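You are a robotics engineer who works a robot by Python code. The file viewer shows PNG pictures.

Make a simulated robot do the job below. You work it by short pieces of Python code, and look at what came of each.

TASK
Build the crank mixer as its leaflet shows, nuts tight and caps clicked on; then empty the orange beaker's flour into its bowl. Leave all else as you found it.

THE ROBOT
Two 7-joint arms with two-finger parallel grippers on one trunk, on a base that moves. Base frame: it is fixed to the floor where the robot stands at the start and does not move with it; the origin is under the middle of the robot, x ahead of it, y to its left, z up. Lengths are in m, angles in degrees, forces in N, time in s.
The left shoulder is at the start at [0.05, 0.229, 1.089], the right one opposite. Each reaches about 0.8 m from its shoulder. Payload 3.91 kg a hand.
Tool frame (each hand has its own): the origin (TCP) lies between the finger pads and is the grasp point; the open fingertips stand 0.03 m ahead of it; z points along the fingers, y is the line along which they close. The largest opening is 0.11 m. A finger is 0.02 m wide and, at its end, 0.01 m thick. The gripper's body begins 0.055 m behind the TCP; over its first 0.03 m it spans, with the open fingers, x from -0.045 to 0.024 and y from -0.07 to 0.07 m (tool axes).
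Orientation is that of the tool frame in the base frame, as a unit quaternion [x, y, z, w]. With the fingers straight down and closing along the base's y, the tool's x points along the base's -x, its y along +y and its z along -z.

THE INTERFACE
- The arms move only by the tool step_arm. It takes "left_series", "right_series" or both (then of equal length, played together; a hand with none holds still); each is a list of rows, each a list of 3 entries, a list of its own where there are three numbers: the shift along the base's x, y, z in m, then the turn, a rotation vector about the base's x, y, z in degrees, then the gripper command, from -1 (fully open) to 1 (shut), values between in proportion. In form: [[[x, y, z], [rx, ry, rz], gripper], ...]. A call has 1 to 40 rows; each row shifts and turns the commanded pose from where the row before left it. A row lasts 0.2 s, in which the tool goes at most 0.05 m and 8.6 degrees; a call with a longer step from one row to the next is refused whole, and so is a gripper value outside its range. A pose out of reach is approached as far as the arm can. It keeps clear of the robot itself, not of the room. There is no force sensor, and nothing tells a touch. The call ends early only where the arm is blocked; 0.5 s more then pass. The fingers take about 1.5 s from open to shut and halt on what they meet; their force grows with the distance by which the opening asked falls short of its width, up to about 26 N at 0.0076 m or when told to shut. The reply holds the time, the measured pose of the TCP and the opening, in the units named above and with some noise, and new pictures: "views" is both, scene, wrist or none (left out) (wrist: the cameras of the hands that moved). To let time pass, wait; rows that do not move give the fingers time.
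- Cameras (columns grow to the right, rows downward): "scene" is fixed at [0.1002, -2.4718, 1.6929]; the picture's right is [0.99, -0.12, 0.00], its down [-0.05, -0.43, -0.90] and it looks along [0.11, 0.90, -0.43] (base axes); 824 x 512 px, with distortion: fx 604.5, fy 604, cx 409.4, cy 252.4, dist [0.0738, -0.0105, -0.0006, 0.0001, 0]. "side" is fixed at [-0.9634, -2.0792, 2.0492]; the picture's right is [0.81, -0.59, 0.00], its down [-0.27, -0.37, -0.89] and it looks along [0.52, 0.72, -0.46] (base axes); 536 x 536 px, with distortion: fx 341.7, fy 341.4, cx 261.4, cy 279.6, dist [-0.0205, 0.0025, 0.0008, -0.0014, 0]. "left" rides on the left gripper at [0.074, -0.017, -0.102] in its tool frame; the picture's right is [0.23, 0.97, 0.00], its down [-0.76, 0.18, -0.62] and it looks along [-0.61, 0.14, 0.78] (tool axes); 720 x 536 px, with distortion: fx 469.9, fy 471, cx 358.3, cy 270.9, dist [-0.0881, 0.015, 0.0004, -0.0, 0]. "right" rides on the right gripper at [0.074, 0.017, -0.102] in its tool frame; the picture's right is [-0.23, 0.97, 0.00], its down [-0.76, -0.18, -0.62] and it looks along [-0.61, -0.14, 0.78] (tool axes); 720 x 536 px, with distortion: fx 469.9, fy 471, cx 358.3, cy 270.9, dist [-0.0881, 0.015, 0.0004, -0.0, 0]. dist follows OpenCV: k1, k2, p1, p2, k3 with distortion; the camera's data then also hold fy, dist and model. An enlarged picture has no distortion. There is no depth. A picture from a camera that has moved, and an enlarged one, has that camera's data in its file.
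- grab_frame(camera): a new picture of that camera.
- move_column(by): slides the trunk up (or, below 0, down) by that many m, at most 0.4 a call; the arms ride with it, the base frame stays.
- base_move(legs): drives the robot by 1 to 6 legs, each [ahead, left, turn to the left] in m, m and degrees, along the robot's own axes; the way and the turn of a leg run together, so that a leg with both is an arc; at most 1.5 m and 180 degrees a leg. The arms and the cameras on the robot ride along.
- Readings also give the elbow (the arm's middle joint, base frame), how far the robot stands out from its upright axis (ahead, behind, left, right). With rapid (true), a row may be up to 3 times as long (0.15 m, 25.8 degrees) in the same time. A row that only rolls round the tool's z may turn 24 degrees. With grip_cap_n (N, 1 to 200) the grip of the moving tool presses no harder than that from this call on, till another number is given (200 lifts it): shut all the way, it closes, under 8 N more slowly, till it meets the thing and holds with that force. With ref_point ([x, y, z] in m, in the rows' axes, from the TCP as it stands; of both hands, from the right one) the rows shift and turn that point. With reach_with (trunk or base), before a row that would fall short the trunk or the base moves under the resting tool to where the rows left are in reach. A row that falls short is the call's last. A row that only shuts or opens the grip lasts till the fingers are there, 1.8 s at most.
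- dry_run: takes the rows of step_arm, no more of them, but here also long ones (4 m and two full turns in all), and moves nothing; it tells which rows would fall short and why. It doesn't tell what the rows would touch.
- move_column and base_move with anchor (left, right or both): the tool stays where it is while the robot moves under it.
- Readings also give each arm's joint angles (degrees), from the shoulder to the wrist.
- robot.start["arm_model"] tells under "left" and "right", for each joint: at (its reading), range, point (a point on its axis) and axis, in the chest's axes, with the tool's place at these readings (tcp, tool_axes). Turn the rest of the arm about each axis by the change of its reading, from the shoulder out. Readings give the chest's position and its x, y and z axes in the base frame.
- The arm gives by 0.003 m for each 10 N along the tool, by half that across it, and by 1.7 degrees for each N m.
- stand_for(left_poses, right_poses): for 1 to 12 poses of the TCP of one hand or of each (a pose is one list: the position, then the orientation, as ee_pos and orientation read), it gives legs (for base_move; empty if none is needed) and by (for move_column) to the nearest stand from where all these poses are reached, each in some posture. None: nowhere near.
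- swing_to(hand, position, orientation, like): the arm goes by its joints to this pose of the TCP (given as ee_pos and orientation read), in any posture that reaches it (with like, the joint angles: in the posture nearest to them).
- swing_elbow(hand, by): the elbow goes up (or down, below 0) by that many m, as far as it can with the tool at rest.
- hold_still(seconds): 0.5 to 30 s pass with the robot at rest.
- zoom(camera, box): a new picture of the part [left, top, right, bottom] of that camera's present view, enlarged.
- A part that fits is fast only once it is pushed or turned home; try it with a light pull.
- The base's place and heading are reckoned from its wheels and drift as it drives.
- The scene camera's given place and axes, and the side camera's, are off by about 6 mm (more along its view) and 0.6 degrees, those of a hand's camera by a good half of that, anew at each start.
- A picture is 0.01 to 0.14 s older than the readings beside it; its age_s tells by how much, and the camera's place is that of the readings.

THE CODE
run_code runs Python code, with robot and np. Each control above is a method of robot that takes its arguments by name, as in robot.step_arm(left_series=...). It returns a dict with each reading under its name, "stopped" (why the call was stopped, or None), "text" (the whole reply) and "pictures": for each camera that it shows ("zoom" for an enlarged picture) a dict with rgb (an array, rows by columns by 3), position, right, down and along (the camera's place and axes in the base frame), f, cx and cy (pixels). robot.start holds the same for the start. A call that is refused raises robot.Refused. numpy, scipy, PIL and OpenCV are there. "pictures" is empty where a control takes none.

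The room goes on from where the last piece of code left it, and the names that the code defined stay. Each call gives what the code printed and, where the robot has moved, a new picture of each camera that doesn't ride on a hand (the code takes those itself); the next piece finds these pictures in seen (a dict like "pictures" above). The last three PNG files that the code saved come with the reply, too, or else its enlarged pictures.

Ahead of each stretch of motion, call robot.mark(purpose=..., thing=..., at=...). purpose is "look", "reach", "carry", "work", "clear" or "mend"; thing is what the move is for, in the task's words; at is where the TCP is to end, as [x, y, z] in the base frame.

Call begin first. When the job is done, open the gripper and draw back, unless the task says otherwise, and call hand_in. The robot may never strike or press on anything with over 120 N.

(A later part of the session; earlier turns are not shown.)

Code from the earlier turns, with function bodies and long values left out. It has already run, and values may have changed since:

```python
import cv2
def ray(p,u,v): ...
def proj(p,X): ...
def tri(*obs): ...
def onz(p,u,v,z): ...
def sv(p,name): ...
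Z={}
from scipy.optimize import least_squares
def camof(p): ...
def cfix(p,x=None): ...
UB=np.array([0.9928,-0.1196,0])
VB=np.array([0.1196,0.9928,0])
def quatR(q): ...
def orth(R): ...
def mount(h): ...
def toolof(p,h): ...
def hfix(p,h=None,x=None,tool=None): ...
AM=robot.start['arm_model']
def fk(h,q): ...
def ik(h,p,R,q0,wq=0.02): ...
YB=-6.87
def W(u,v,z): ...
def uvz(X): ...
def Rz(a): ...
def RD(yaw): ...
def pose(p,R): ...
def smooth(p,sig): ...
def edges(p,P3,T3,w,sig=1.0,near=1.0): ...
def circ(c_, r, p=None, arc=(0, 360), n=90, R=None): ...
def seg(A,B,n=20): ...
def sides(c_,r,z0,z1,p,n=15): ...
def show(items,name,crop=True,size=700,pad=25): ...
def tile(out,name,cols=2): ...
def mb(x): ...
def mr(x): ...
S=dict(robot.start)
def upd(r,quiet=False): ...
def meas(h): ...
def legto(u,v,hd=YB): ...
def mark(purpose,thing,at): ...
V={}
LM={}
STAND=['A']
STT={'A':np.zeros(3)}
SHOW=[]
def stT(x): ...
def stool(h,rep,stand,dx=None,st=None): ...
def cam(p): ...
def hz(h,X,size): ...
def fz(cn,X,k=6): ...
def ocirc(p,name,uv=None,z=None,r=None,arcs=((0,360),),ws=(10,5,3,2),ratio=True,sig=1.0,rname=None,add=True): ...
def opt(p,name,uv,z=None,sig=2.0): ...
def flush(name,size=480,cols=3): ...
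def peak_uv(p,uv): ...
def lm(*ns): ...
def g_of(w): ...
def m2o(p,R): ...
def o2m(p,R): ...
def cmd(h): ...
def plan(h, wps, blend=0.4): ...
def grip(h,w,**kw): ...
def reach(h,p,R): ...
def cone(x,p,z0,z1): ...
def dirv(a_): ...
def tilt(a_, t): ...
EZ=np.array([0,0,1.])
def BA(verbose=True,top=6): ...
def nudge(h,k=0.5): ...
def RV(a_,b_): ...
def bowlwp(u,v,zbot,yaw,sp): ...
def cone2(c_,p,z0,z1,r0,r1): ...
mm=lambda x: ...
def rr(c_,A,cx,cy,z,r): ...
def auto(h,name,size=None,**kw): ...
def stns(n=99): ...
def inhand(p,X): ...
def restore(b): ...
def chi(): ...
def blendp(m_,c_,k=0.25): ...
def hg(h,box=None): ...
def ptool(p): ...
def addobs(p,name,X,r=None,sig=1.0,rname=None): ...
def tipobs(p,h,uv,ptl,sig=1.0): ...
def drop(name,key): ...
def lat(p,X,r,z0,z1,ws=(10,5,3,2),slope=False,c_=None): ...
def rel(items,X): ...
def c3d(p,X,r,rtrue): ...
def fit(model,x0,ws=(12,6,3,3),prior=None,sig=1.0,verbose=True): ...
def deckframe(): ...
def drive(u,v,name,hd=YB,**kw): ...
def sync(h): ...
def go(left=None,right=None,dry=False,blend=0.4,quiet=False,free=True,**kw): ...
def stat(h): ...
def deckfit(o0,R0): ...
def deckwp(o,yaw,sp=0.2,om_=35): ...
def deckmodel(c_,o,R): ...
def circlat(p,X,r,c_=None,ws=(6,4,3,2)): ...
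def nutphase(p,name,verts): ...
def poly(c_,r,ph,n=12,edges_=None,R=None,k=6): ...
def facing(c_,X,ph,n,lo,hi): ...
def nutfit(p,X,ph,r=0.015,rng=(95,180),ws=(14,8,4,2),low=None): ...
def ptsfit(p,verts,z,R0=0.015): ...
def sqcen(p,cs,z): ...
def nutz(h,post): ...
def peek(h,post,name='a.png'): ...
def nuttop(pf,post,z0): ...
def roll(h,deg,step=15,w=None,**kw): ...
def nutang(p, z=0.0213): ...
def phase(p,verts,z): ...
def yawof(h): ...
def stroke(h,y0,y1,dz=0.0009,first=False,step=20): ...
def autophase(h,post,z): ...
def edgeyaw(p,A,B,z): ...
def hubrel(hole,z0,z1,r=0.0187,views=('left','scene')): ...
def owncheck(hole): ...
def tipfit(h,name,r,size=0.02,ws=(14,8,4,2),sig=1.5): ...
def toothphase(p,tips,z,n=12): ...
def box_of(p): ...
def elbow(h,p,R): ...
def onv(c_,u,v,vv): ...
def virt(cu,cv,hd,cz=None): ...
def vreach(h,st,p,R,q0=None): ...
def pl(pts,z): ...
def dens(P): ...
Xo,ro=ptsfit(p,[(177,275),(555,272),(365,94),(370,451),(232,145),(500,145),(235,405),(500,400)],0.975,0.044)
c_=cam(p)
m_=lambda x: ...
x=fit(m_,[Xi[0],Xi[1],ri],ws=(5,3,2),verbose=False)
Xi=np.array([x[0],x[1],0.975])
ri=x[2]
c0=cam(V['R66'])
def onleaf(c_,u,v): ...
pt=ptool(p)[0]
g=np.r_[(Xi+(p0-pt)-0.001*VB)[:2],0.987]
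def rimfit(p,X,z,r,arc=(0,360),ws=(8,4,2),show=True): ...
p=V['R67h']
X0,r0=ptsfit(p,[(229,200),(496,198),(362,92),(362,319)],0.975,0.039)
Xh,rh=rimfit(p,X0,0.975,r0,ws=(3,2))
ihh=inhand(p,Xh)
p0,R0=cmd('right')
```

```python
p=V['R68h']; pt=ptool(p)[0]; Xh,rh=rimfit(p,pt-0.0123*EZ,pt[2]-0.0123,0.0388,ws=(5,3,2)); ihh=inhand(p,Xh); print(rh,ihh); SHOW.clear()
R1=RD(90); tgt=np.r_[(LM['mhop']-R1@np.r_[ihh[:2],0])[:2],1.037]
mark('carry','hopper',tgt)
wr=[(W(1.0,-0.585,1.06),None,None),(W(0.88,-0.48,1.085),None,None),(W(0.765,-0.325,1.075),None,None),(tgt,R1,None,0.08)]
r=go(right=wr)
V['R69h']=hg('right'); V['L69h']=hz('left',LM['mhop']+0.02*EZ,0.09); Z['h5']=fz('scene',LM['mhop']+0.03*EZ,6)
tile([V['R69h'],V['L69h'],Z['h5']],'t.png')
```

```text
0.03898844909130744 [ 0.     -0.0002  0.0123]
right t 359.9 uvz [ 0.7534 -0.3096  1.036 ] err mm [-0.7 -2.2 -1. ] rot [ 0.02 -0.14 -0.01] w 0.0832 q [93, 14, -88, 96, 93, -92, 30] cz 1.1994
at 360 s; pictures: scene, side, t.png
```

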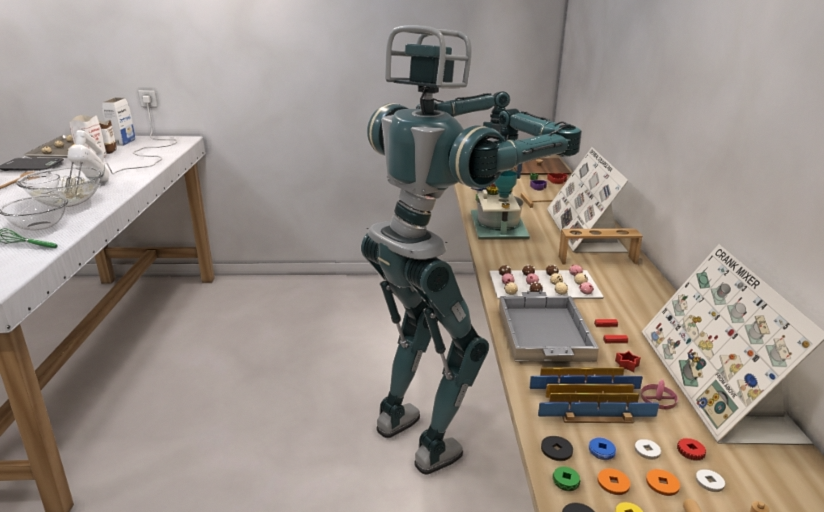

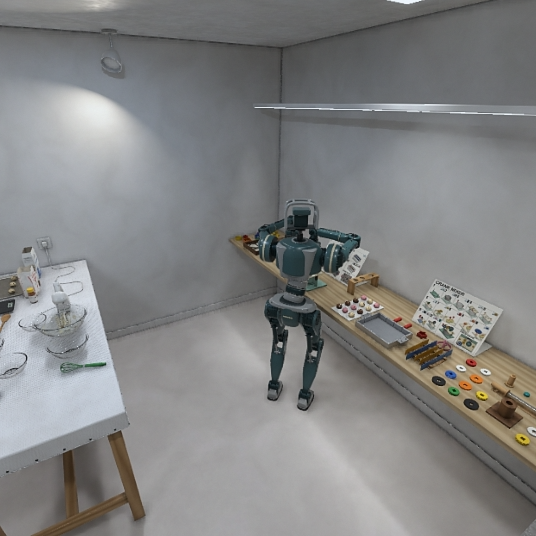

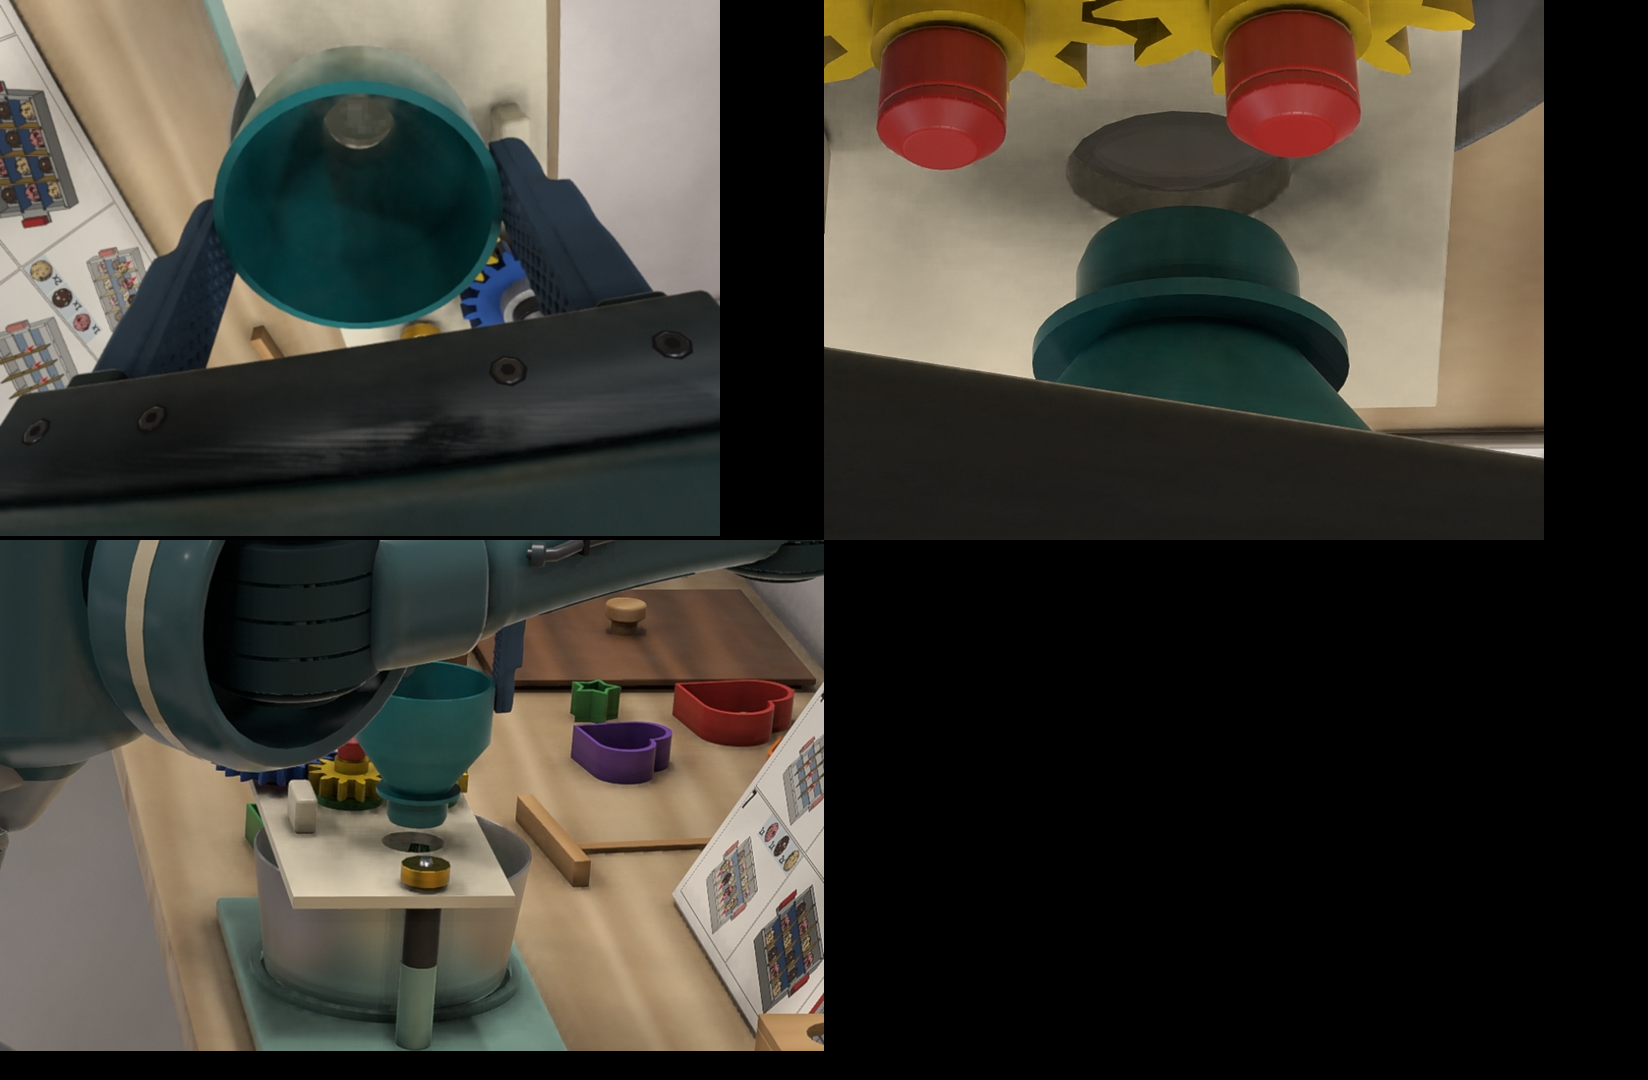

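```python
V['R69s']=hz('right',LM['mhop']+0.012*EZ,0.04); V['R69p']=hz('right',W(0.688,-0.275,0.94),0.05)
b=V['L69h']; cb=cam(b)
Xm,rm=ocirc(b,'mhop',uv=(355,166),r=0.0194,arcs=((-100,-10),(60,150),(-150,-100)),ws=(6,3,2),ratio=False,add=False)
pt=ptool(V['R69h'])[0]; print(uvz(pt))
for zf in (pt[2]-0.0845,):
    Xf,rf=ptsfit(b,[(209,352),(525,358),(365,277),(250,305),(480,305),(300,285),(430,283)],zf,0.026)
    m_=lambda x:[(cb,circ([x[0],x[1],zf],x[2],cb,(-75,75),60))]
    x=fit(m_,[Xf[0],Xf[1],rf],ws=(5,3,2),verbose=False); SHOW.extend(m_(x)); Xf=np.array([x[0],x[1],zf]); print('flange',uvz(Xf),x[2],(uvz(Xf)-uvz(Xm))*1000)
flush('f.png',size=900)
tile([V['R69s'],V['R69p']],'t.png')
```

```text
mhop uvz [ 0.7537 -0.3077  0.9194] r 0.01959 med 0.54 n 44
[ 0.7539 -0.3081  1.0366]
flange [ 0.7544 -0.3115  0.9521] 0.026080789538526522 [ 0.6891 -3.7416 32.7958]
at 360 s; pictures: f.png, t.png
```

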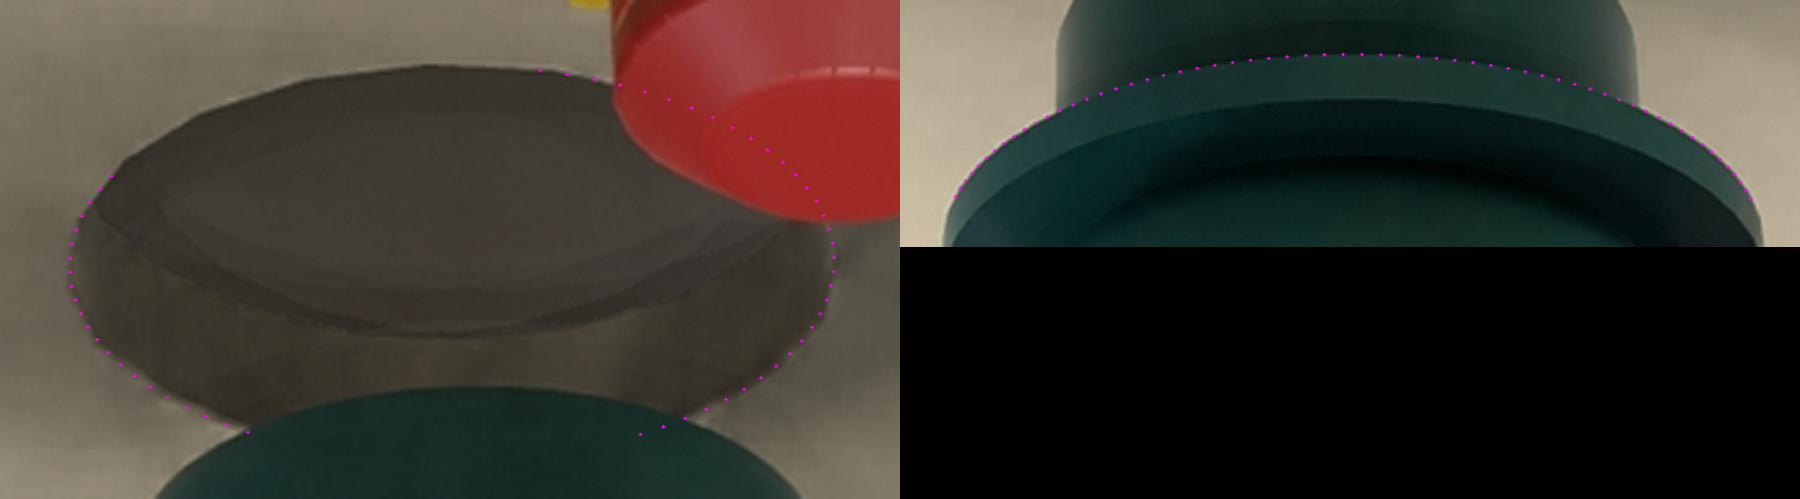

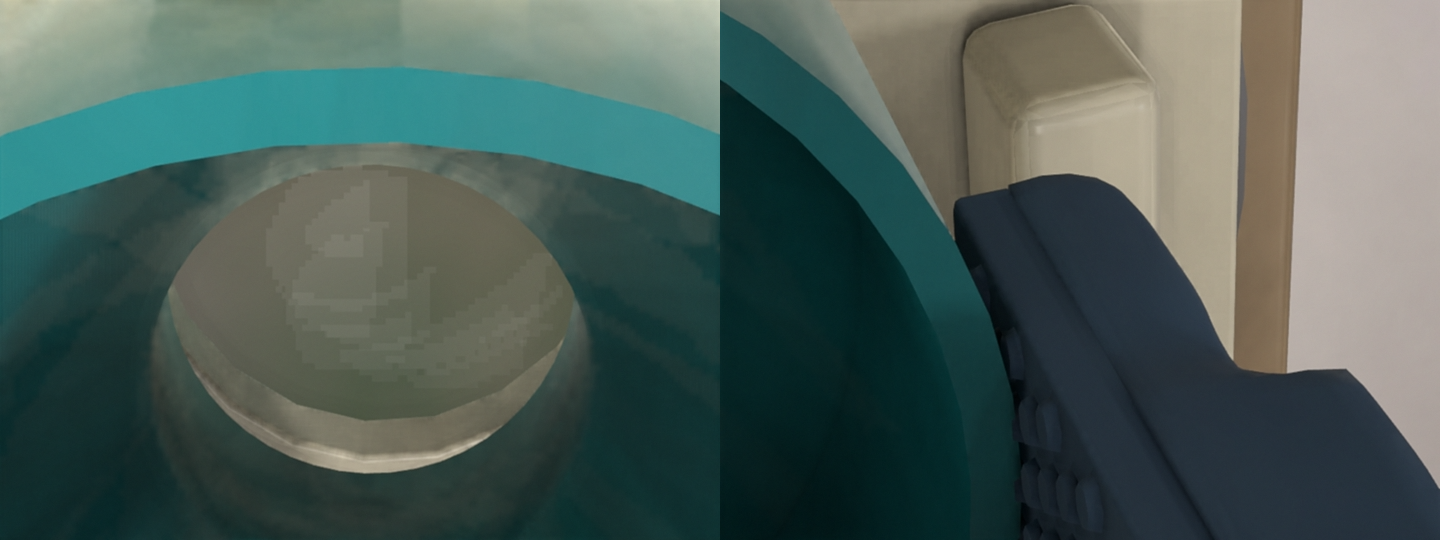

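```python
a=V['R69s']; ca=cam(a); pt=ptool(a)[0]
def fixr(p,pts,z,r):
    c_=cam(p); X=np.array([onz(c_,u,v,z) for u,v in pts]); s=least_squares(lambda x:np.linalg.norm(X[:,:2]-x,axis=1)-r,LM['mhop'][:2]); return np.r_[s.x,z],np.round(s.fun*1000,2)
Hh,e=fixr(a,[(375,459),(300,448),(450,447),(235,412),(490,433)],0.9195,0.0194); print('hole',uvz(Hh),e)
for zs in (0.1005,0.1025,0.1045):
    Sp,rs=ptsfit(a,[(372,473),(280,452),(465,452),(205,390),(540,378),(172,310),(574,318)],pt[2]-zs,0.015); print(zs,'spout',uvz(Sp),rs,inhand(a,Sp),(uvz(Sp)-uvz(Hh))*1000)
for zf in (0.0845,0.0835,0.0825):
    Xf,rf=ptsfit(b,[(209,352),(525,358),(365,277),(250,305),(480,305),(300,285),(430,283)],pt[2]-zf,0.026); print(zf,(uvz(Xf)-uvz(Xm))*1000,rf)
V['L69p']=hz('left',LM['postL'],0.035); ocirc(V['L69p'],'postL',r=0.003,rname='x',ratio=False,ws=(14,8,4,2),add=False); SHOW.clear()
```

```text
hole [ 0.7538 -0.3065  0.9195] [-0.05  0.12 -0.12 -0.05  0.1 ]
0.1005 spout [ 0.7538 -0.3087  0.9361] 0.015414128366586613 [0.0006 0.0002 0.1005] [-0.0206 -2.2323 16.6466]
0.1025 spout [ 0.7539 -0.308   0.9341] 0.015565588886553279 [-0.0001  0.      0.1025] [ 0.1458 -1.5152 14.6466]
0.1045 spout [ 0.7541 -0.3073  0.9321] 0.015717049406566617 [-0.0008 -0.0001  0.1045] [ 0.3122 -0.7981 12.6466]
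0.0845 [ 0.8834 -4.5456 32.7958] 0.026151610887227637
0.0835 [ 0.9313 -2.5516 33.7958] 0.02600316044919459
0.0825 [ 0.9792 -0.5576 34.7958] 0.025854710011083793
postL uvz [ 0.7468 -0.1484  0.9377] r 0.00298 med 0.10 n 90
at 360 s; pictures: 1248_zoom.png
```

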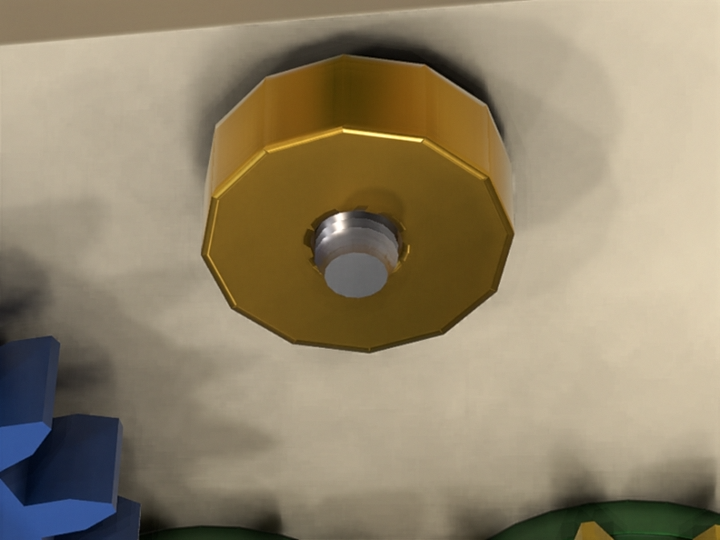

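```python
p0,R0=cmd('right'); p1=p0-0.0005*UB+0.0018*VB
mark('carry','hopper',p1-0.0338*EZ)
r=go(right=[(p1-0.008*EZ,None,None,0.025),(p1-0.022*EZ,None,None,0.02),(p1-0.0338*EZ,None,None,0.025)],blend=0.3,free=False)
V['L70h']=hz('left',LM['mhop']+0.01*EZ,0.08); Z['h6']=fz('scene',LM['mhop']+0.02*EZ,6)
tile([V['L70h'],Z['h6']],'t.png')
```

```text
right t 362.1 uvz [ 0.7529 -0.3065  1.0033] err mm [-0.7 -0.7  0.2] rot [-0.27 -0.15 -0.03] w 0.0832 q [90, 13, -90, 96, 90, -90, 30] cz 1.1994
at 362 s; pictures: scene, side, t.png
```

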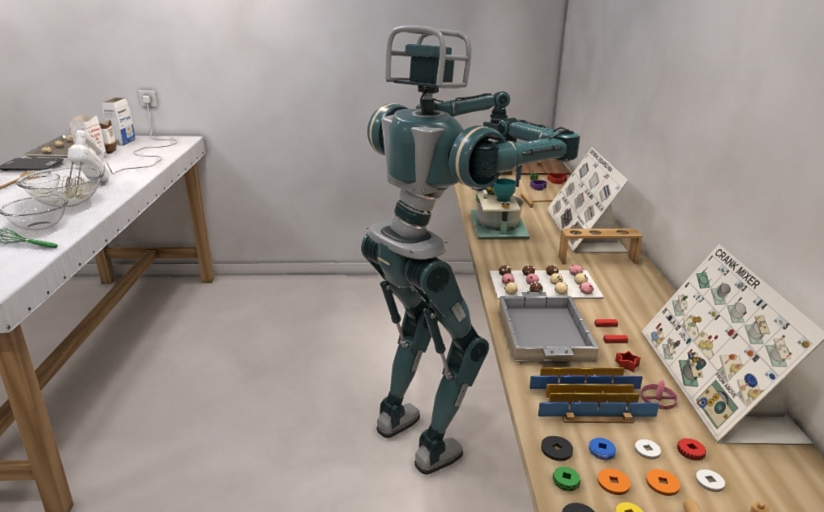

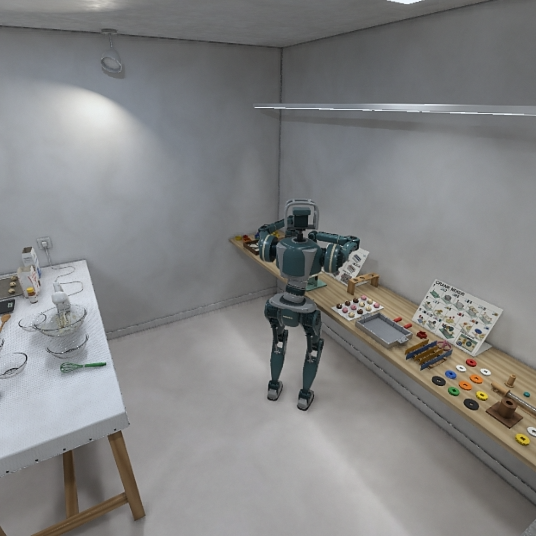

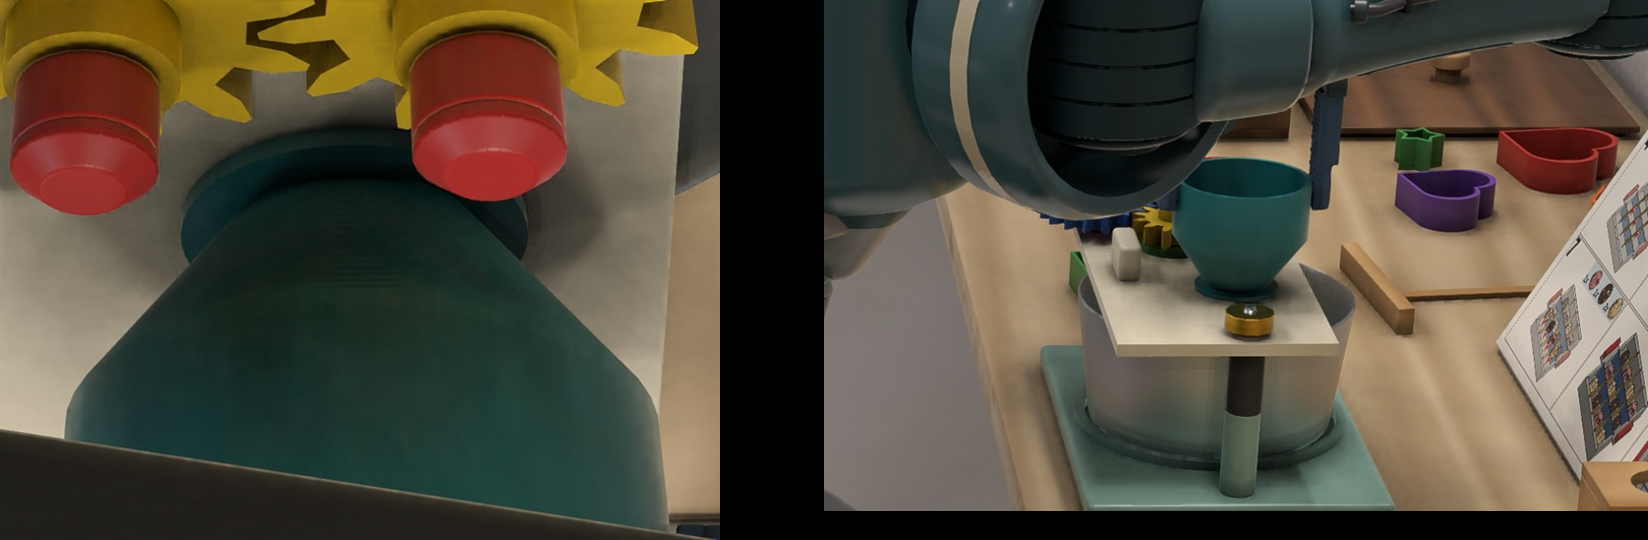

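```python
c_=cam(Z['s1'])
def onv2(c_,u,v,vv): return np.round(onv(c_,u,v,vv),4)
F=uvz(onz(c_,455,126,0.8)); print('front foot',F)
vb=F[1]+0.024
for nm,u,v in (('rimL',428,54),('rimR',491,55),('rimC',459,55),('footL',429,116),('footR',482,118)): print(nm,onv2(c_,u,v,vb))
cL=cam(V['L36b'])
print('near foot',uvz(onz(cL,375,136,0.8)))
for z in (0.86,0.865): print(z,'far rim',uvz(onz(cL,350,391,z)),uvz(onz(cL,276,335,z)))
for nm,u,v,z in (('heart',270,160,0.825),('heart2',250,170,0.825),('ring',440,150,0.825),('ring2',520,167,0.825),('diamond',508,262,0.8),('diamond top',515,325,0.825),('star',243,315,0.825),('star2',365,400,0.825),('lid',70,300,0.806)): print(nm,uvz(onz(cL,u,v,z)))
c0=cam(V['L36'])
# plan view of the beaker's corner at cutter height
def planview(p,z,u0,u1,v0,v1,k=2500):
    c_=cam(p); uu,vv=np.meshgrid(np.arange(u1,u0,-1/k),np.arange(v1,v0,-1/k),indexing='ij'); P=uu[...,None]*UB+vv[...,None]*VB+z*EZ
    Q=proj(c_,P.reshape(-1,3)).reshape(*uu.shape,2).astype(np.float32); return cv2.remap(p['rgb'],Q[...,0],Q[...,1],cv2.INTER_LINEAR)
im=planview(V['L36'],0.825,0.80,1.12,0.58,0.90); im=np.ascontiguousarray(im)
cv2.circle(im,(int((0.90-0.728)*2500),int((1.12-0.974)*2500)),int(0.025*2500),(255,0,255),1)
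sv(im,'t.png')
```

```text
front foot [0.9732 0.7156 0.8   ]
rimL [0.9485 0.7396 0.8592]
rimR [1.0049 0.7396 0.8583]
rimC [0.9763 0.7396 0.8583]
footL [0.9534 0.7396 0.8024]
footR [1.0013 0.7396 0.8006]
near foot [0.9531 0.7302 0.8   ]
0.86 far rim [1.0051 0.7288 0.86  ] [0.981  0.7038 0.86  ]
0.865 far rim [0.9987 0.7281 0.865 ] [0.9751 0.7035 0.865 ]
heart [0.9443 0.698  0.825 ]
heart2 [0.9488 0.6924 0.825 ]
ring [0.9351 0.7462 0.825 ]
ring2 [0.9388 0.7703 0.825 ]
diamond [1.0031 0.7834 0.8   ]
diamond top [1.0072 0.7847 0.825 ]
star [1.013  0.6938 0.825 ]
star2 [1.0542 0.7404 0.825 ]
lid [1.0338 0.6325 0.806 ]
at 362 s; pictures: t.png
```

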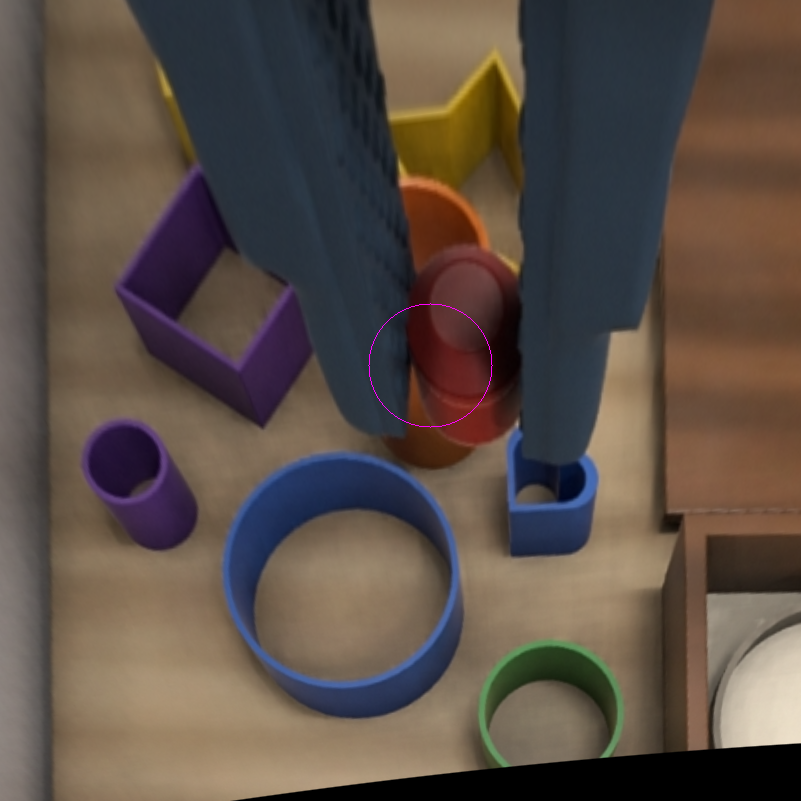

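```python
AL=45.0
def beakerpose(rimc,d,th,al=None,cz=-0.013,ahead=0.018):
    # tool pose for the beaker's rim centre, pouring azimuth d, tilt th
    al=np.radians(AL if al is None else al); t=np.radians(th); D=dirv(d)
    f=np.cos(t)*D-np.sin(t)*EZ; a_=np.sin(t)*D+np.cos(t)*EZ
    z=np.cos(al)*f-np.sin(al)*a_; x=np.sin(al)*f+np.cos(al)*a_; R=np.stack([x,np.cross(z,x),z],1)
    return rimc+cz*a_-ahead*z,R
def lippose(lip,d,th,**k):
    t=np.radians(th); f=np.cos(t)*dirv(d)-np.sin(t)*EZ; return beakerpose(lip-0.028*f,d,th,**k)
print(np.round(beakerpose(np.zeros(3),0,45)[1]-RD(0),3).max(), np.round(beakerpose(np.zeros(3),0,45)[1]-RD(180),3).max())
print(np.round(RD(0),2))
```

```text
1.986 0.0
[[-0.99  0.12  0.  ]
 [ 0.12  0.99  0.  ]
 [ 0.    0.   -1.  ]]
at 362 s; pictures: none, as the robot has not moved
```

```python
HOP=np.r_[LM['mhop'][:2],0.9915]; BK=W(0.977,0.731,0.861)
def standfor(sh,hd,cz=None):
    a_=np.radians(hd); cu,cv=np.array(sh)-0.05*np.array([np.cos(a_),np.sin(a_)])-0.229*np.array([-np.sin(a_),np.cos(a_)]); return cu,cv
def pourpath(d,a0,sh):
    P=[beakerpose(BK,a0,0),beakerpose(BK+0.12*EZ,a0,0),beakerpose(W(0.98,0.45,1.08),(2*a0+d)/3,0),beakerpose(W(0.93,0.15,1.09),(a0+2*d)/3,0),beakerpose(W(0.83,-0.12,1.09),d,10)]
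    for th,back,z in ((30,0.035,1.06),(60,0.024,1.018),(90,0.022,1.01),(110,0.022,1.01),(130,0.022,1.01)):
        P.append(lippose(np.r_[(HOP-back*dirv(d))[:2],z],d,th))
    return P
rg=np.array(AM['left']['range'])
def evalp(sh,hd,d,a0,cz,verbose=False):
    cu,cv=standfor(sh,hd); st=virt(cu,cv,hd,cz); q=np.array([75,100,-95,60,90,-50,-150.]); worst=99;md=0;es=0
    for p,R in pourpath(d,a0,sh):
        c_,Rc=st; q,e=ik('left',Rc.T@(p-c_),Rc.T@R,q,wq=0.05); J=fk('left',q)[2]; dist=np.linalg.norm(J[5]-J[1])
        mg=np.minimum(q-rg[:,0],rg[:,1]-q).min(); worst=min(worst,mg); md=max(md,dist); es=max(es,e)
        if verbose: print(np.round(q).astype(int),round(e,1),round(dist,3),'elbow',np.round(uvz(c_+Rc@J[3]),2),'wrist',np.round(uvz(c_+Rc@J[5]),2))
    return round(worst),round(md,3),round(es,1)
import itertools
res=[]
for sv_,hd,d in itertools.product((0.12,0.16,0.20),(-35,-45,-55),(-15,0,15,30)):
    res.append((evalp((0.61,sv_),hd,d,57,1.20),sv_,hd,d))
for x in sorted(res,key=lambda x:(x[0][2]>0.5,-min(x[0][0],(0.6-x[0][1])*500)))[:12]: print(x)
```

```text
((1, np.float64(0.572), np.float64(0.2)), 0.2, -45, 30)
((1, np.float64(0.571), np.float64(190.9)), 0.16, -35, -15)
((1, np.float64(0.571), np.float64(168.5)), 0.16, -35, 0)
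((1, np.float64(0.571), np.float64(176.3)), 0.16, -35, 15)
((1, np.float64(0.571), np.float64(190.3)), 0.16, -35, 30)
((1, np.float64(0.569), np.float64(146.8)), 0.16, -45, 0)
((1, np.float64(0.569), np.float64(141.9)), 0.16, -45, 15)
((1, np.float64(0.569), np.float64(155.2)), 0.16, -45, 30)
((1, np.float64(0.594), np.float64(28.2)), 0.16, -55, 0)
((1, np.float64(0.57), np.float64(15.4)), 0.16, -55, 15)
((1, np.float64(0.57), np.float64(4.2)), 0.16, -55, 30)
((1, np.float64(0.582), np.float64(2.6)), 0.2, -35, 15)
at 362 s; pictures: none, as the robot has not moved
```

```python
for a_ in (((0.61,0.20),-45,30),((0.61,0.20),-45,15),((0.61,0.16),-45,15)):
    print(a_); evalp(*a_,57,1.20,True)
print(rg)
```

```text
((0.61, 0.2), -45, 30)
[ 109  133 -126   64   41  -36 -110] 0.2 0.539 elbow [0.65 0.5  1.12] wrist [0.9  0.61 1.  ]
[  94  137 -105   76   51  -48 -119] 0.0 0.506 elbow [0.62 0.51 1.18] wrist [0.9  0.61 1.12]
[ 90 134 -87 127  47 -89 -94] 0.1 0.306 elbow [0.63 0.51 1.2 ] wrist [0.88 0.34 1.21]
[ 144   71 -143  139   73 -114  -40] 0.2 0.252 elbow [0.87 0.35 1.28] wrist [0.82 0.06 1.22]
[ 120   19 -116  106   99 -101  -28] 0.1 0.4 elbow [0.85 0.07 1.34] wrist [ 0.72 -0.18  1.25]
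[ 107  -18 -106   49  106  -97  -42] 0.2 0.572 elbow [ 0.73 -0.08  1.28] wrist [ 0.65 -0.37  1.26]
[ 98   5 -96  68 110 -77 -43] 0.1 0.528 elbow [ 0.83 -0.01  1.24] wrist [ 0.76 -0.31  1.24]
[ 84  19 -83  74 120 -66 -58] 0.0 0.512 elbow [0.88 0.05 1.17] wrist [ 0.85 -0.25  1.19]
[ 72  23 -73  72 131 -64 -72] 0.0 0.518 elbow [0.88 0.07 1.12] wrist [ 0.9  -0.23  1.13]
[ 60  21 -63  65 143 -68 -87] 0.0 0.535 elbow [0.86 0.08 1.06] wrist [ 0.92 -0.21  1.06]
((0.61, 0.2), -45, 15)
[ 109  133 -126   64   41  -36 -110] 0.2 0.539 elbow [0.65 0.5  1.12] wrist [0.9  0.61 1.  ]
[  94  137 -105   76   51  -48 -119] 0.0 0.506 elbow [0.62 0.51 1.18] wrist [0.9  0.61 1.12]
[ 89 137 -87 128  48 -83 -99] 0.1 0.303 elbow [0.62 0.51 1.21] wrist [0.87 0.35 1.21]
[ 145   77 -142  143   66 -114  -51] 2.6 0.232 elbow [0.86 0.37 1.26] wrist [0.8  0.08 1.22]
[ 121   23 -114  113   91  -98  -37] 0.1 0.369 elbow [0.86 0.09 1.34] wrist [ 0.71 -0.15  1.25]
[ 107  -12 -102   62  101  -94  -49] 0.1 0.543 elbow [ 0.75 -0.06  1.29] wrist [ 0.64 -0.34  1.26]
[ 96   5 -93  68 109 -82 -58] 0.0 0.529 elbow [ 0.83 -0.01  1.23] wrist [ 0.76 -0.31  1.24]
[ 83  13 -80  63 123 -80 -74] 0.0 0.541 elbow [0.86 0.02 1.17] wrist [ 0.86 -0.28  1.19]
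[ 74  14 -72  55 134 -84 -84] 0.0 0.559 elbow [0.86 0.03 1.12] wrist [ 0.91 -0.27  1.13]
[ 67  10 -65  43 144 -91 -94] 0.0 0.582 elbow [0.84 0.02 1.09] wrist [ 0.94 -0.26  1.06]
((0.61, 0.16), -45, 15)
[  28   91 -146   50  112   13  -85] 0.6 0.569 elbow [0.82 0.39 1.19] wrist [0.9  0.61 0.99]
[   4  111 -115   64   83   12  -67] 0.3 0.538 elbow [0.81 0.38 1.29] wrist [0.9  0.61 1.11]
[ 38 146 -80 123  56 -44 -76] 0.3 0.324 elbow [0.64 0.4  1.4 ] wrist [0.87 0.35 1.21]
[ -3 146 -12 143  80 -66 -44] 15.4 0.232 elbow [0.76 0.26 1.45] wrist [0.82 0.07 1.23]
[ -65  146   74  124   87 -105  -36] 9.7 0.324 elbow [0.89 0.1  1.31] wrist [ 0.72 -0.14  1.25]
[-65 146  75 117  96 -60 -40] 141.9 0.354 elbow [0.89 0.1  1.31] wrist [ 0.75 -0.16  1.27]
[-65 146  66 109 118 -46 -55] 95.6 0.386 elbow [0.9  0.1  1.31] wrist [ 0.8  -0.18  1.23]
[-65 146  57 101 156 -41 -86] 71.7 0.419 elbow [0.9 0.1 1.3] wrist [ 0.85 -0.18  1.2 ]
[-65 146  55  99 163 -43 -89] 84.7 0.426 elbow [0.9 0.1 1.3] wrist [ 0.87 -0.18  1.2 ]
[-65 146  56  99 163 -42 -86] 129.4 0.427 elbow [0.9 0.1 1.3] wrist [ 0.87 -0.18  1.2 ]
[[ -66.  170.]
 [ -23.  147.]
 [-147.  147.]
 [   2.  144.]
 [-164.  164.]
 [-115.  115.]
 [-172.  172.]]
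at 362 s; pictures: none, as the robot has not moved
```

```python
def drive(u,v,name,hd=YB,**kw):
    Rs,ts=stT(STT[STAND[0]]); t=Rs.T@(W(u,v,0)-ts); x,y,a_=S['robot x, y, heading']; da=hd-np.degrees(STT[STAND[0]][2])-a_
    if abs(da)<1.0: da=0.0
    k=1.0 if da==0 else np.radians(da/2)/np.sin(np.radians(da/2))
    d=k*(Rz(-a_-da/2)@(t-[x,y,0])); r=upd(robot.base_move(legs=[[float(d[0]),float(d[1]),float(da)]],**kw))
    STT[name]=STT[STAND[0]].copy(); STAND[0]=name
    for h in ('left','right'): sync(h); stat(h)
    print(S['robot x, y, heading'],r['stopped']); return r
def where():
    x,y,a_=S['robot x, y, heading']; return uvz(o2m(np.r_[x,y,0],np.eye(3))[0]), a_+np.degrees(STT[STAND[0]][2])-YB
rc,hd0=where(); print(rc,hd0)
p0,R0=cmd('right')
mark('clear','hopper',p0+0.06*EZ)
grip('right',0.10)
PK=W(0.973,-1.317,0.853)
mark('reach','pink part',PK)
wr=[(p0+0.06*EZ,None,None,0.12),(W(0.92,-0.55,1.07),RD(65),0.06),(W(0.98,-0.92,1.03),RD(10),0.035),(W(0.967,-1.087,0.955),RD(0),None,0.18)]
wl=[(W(0.47,-0.03,1.09),RD(-100),None,0.14)]
go(left=wl,right=wr,dry=True)
```

```text
[ 0.4321 -0.57    0.    ] 38.307542858207675
right t 363.1 uvz [ 0.752  -0.306   1.0029] err mm [-1.6 -0.2 -0.2] rot [ 0.12 -0.12  0.05] w 0.0999 q [90, 14, -90, 96, 89, -90, 30] cz 1.1994
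25 rows: every row is in reach
at 363 s; pictures: scene, side
```

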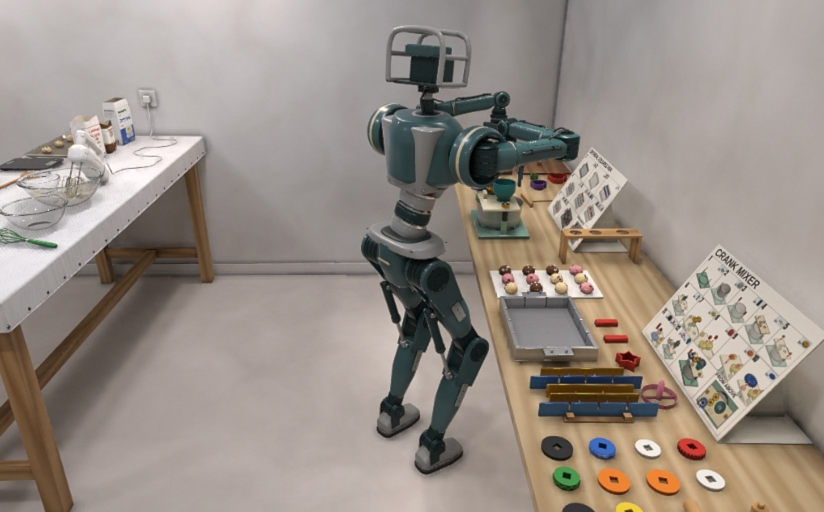

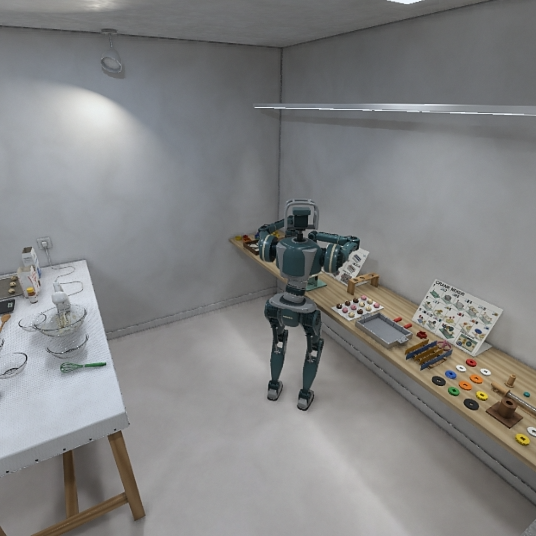

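```python
V['R71h']=hg('right'); V['L71h']=hz('left',LM['mhop']+0.01*EZ,0.10)
r=go(left=wl,right=wr)
r=drive(rc[0],rc[1]-0.23,'F',hd=YB+hd0)
V['R72']=hg('right'); V['R72p']=hz('right',PK-0.035*EZ,0.11)
tile([V['R71h'],V['L71h'],V['R72'],V['R72p']],'t.png')
```

```text
left t 368.6 uvz [ 0.4696 -0.0295  1.0904] err mm [-0.4  0.5  0.4] rot [-0.16  0.33  0.07] w 0.0899 q [89, 83, -74, 113, 96, -104, -108] cz 1.201
right t 368.6 uvz [ 0.9668 -1.0873  0.9549] err mm [-0.1 -0.4 -0.1] rot [ 0.24  0.1  -0.02] w 0.0347 q [95, 120, -101, 74, 90, -82, -8] cz 1.201
left t 370.9 uvz [ 0.4683 -0.2534  1.0902] err mm [0. 0. 0.] rot [0. 0. 0.] w 0.0899 q [89, 83, -74, 113, 96, -104, -108] cz 1.1998
right t 370.9 uvz [ 0.9698 -1.3105  0.9555] err mm [0. 0. 0.] rot [0. 0. 0.] w 0.0347 q [95, 121, -101, 74, 90, -82, -8] cz 1.1998
[0.3346, -0.8472, 31.9] None
at 371 s; pictures: scene, side, t.png
```

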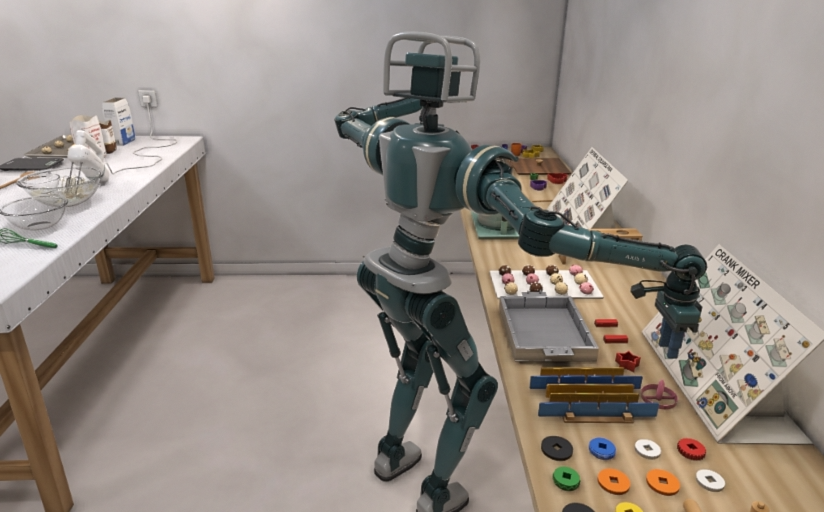

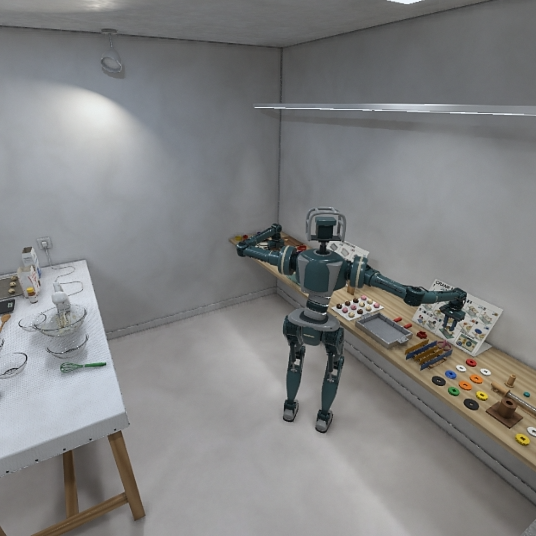

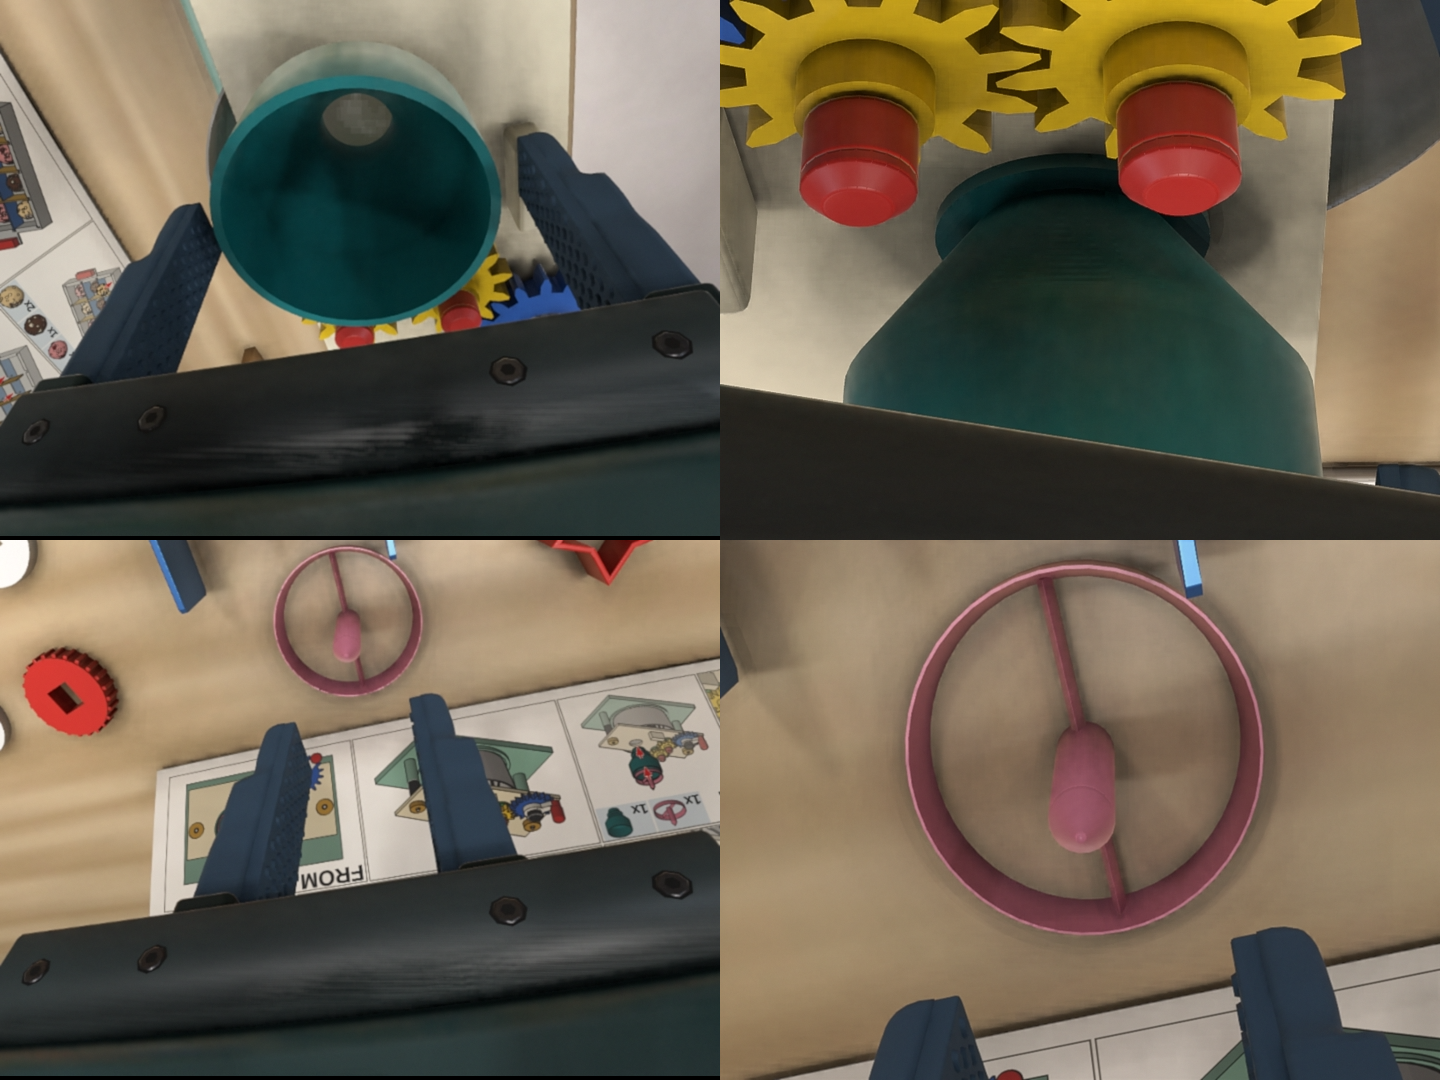

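```python
p=V['R72p']; c_=cam(p)
Xb,rb=ptsfit(p,[(211,207),(521,207),(366,360),(256,318),(476,316),(255,92),(475,92)],0.8,0.035); print('bottom',uvz(Xb),rb)
for z in (0.810,0.812,0.814):
    Xt,rt=ptsfit(p,[(186,213),(543,213),(365,22),(367,396),(238,82),(492,80),(240,342),(494,342)],z,0.038); print(z,uvz(Xt),rt)
for z in (0.850,0.853,0.856): print(z,'tip',uvz(onz(c_,360,297,z)))
e0,e1=onz(c_,326,45,0.808),onz(c_,402,365,0.808); print('bar',np.degrees(np.arctan2((e1-e0)@VB,(e1-e0)@UB)))
a=hg('right',[560,130,720,310]); b=hg('right',[360,170,580,335])
tile([np.rot90(a['rgb'],2),np.rot90(b['rgb'],2)],'t.png')
```

```text
bottom [ 0.9695 -1.3158  0.8   ] 0.03443668695662897
0.81 [ 0.9692 -1.3155  0.81  ] 0.038743980735603804
0.812 [ 0.9686 -1.3153  0.812 ] 0.03843236170166494
0.814 [ 0.968  -1.3152  0.814 ] 0.038120742667734506
0.85 tip [ 0.9694 -1.316   0.85  ]
0.853 tip [ 0.9684 -1.3157  0.853 ]
0.856 tip [ 0.9673 -1.3154  0.856 ]
bar 0.5545717484467666
at 371 s; pictures: t.png
```

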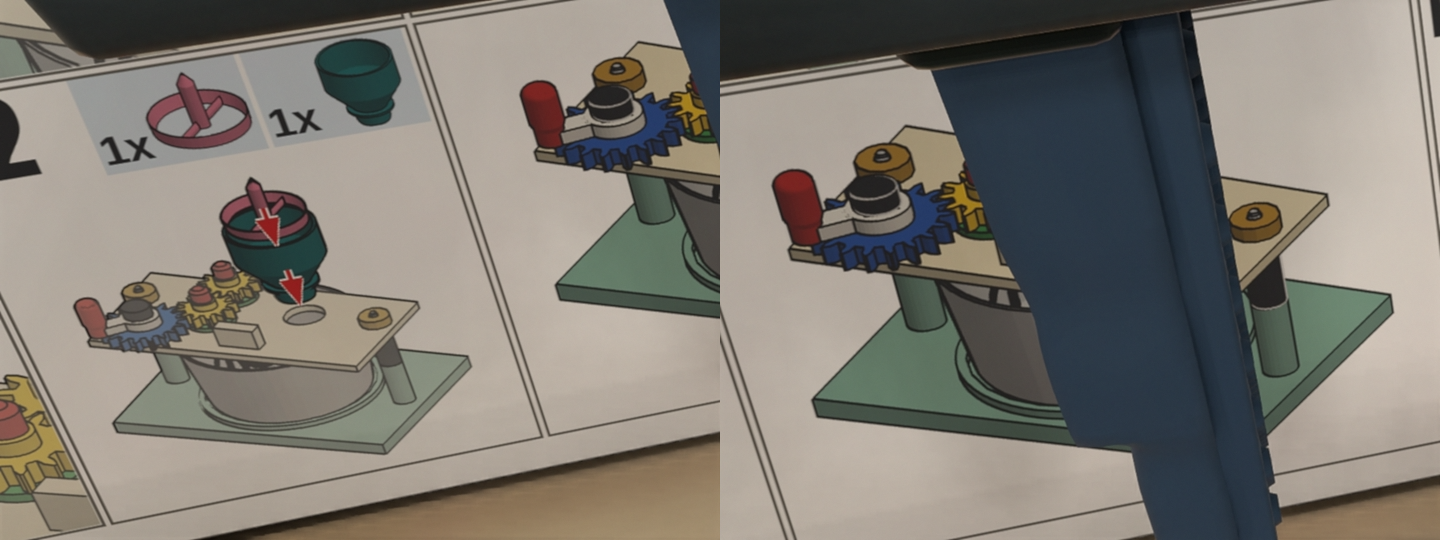

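```python
PK=np.r_[W(0.9693,-1.3157,0)[:2],0.850]
p0,R0=cmd('right'); pt=ptool(p)[0]; print(uvz(p0),uvz(pt))
g=np.r_[(PK+(p0-pt))[:2],0.850]
mark('reach','pink part',g)
r=go(right=[(g+0.045*EZ,RD(0.5),0.028,0.12),(g,None,0.026,0.07)])
V['R73p']=hz('right',np.r_[g[:2],0.82],0.095); sv(V['R73p'],'t.png')
```

```text
[ 0.9698 -1.3105  0.9555] [ 0.9698 -1.3105  0.9555]
right t 372.9 uvz [ 0.9681 -1.3163  0.8497] err mm [-1.1 -0.6 -0.3] rot [-0.07  0.03 -0.08] w 0.0258 q [103, 116, -126, 65, 95, -66, -12] cz 1.2006
at 373 s; pictures: scene, side, t.png
```

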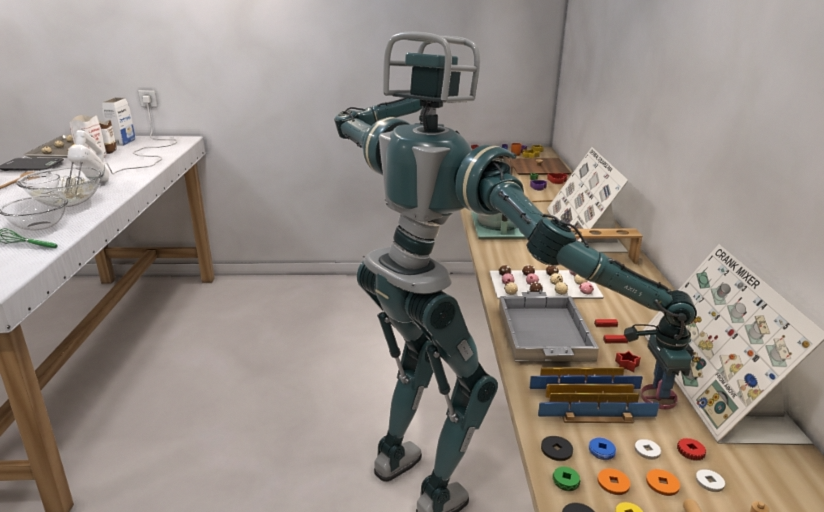

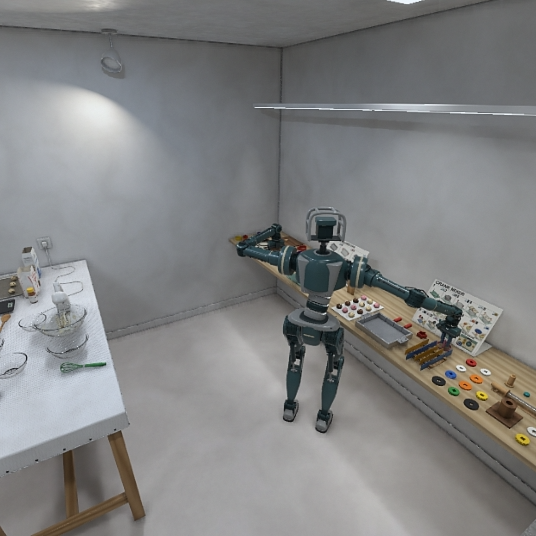

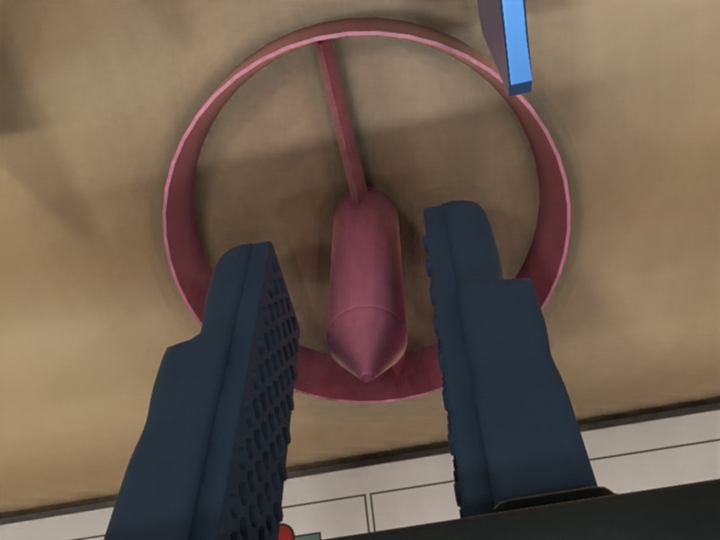

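```python
p=V['R73p']; c_=cam(p)
D,e=tri((c_,519,85),(cam(V['R72p']),473,48)); print('divider end',uvz(D),e,np.linalg.norm((D-PK)[:2]))
Tp,e=tri((c_,366,377),(cam(V['R72p']),360,297)); print('tip',uvz(Tp),e,inhand(p,Tp))
for z in (0.808,0.810,0.812):
    Xt,rt=ptsfit(p,[(163,215),(572,215),(365,31),(367,404),(220,88),(188,320),(545,300)],z,0.038); print(z,uvz(Xt),rt,inhand(p,Xt))
print('outer foot near',np.linalg.norm((onz(c_,365,18,0.8)-PK)[:2]))
```

```text
divider end [ 0.9345 -1.2871  0.8395] [0.0007, 0.0007] 0.045007899695093154
tip [ 0.9689 -1.3154  0.8516] [0.0005, 0.0005] [-0.0004  0.0007 -0.0018]
0.808 [ 0.9697 -1.3153  0.808 ] 0.03949252650422935 [-0.0012  0.0007  0.0418]
0.81 [ 0.9687 -1.3151  0.81  ] 0.03894732305231119 [-0.0002  0.001   0.0398]
0.812 [ 0.9676 -1.3149  0.812 ] 0.038402119600389376 [0.0009 0.0012 0.0378]
outer foot near 0.039344035930338514
at 373 s; pictures: none, as the robot has not moved
```

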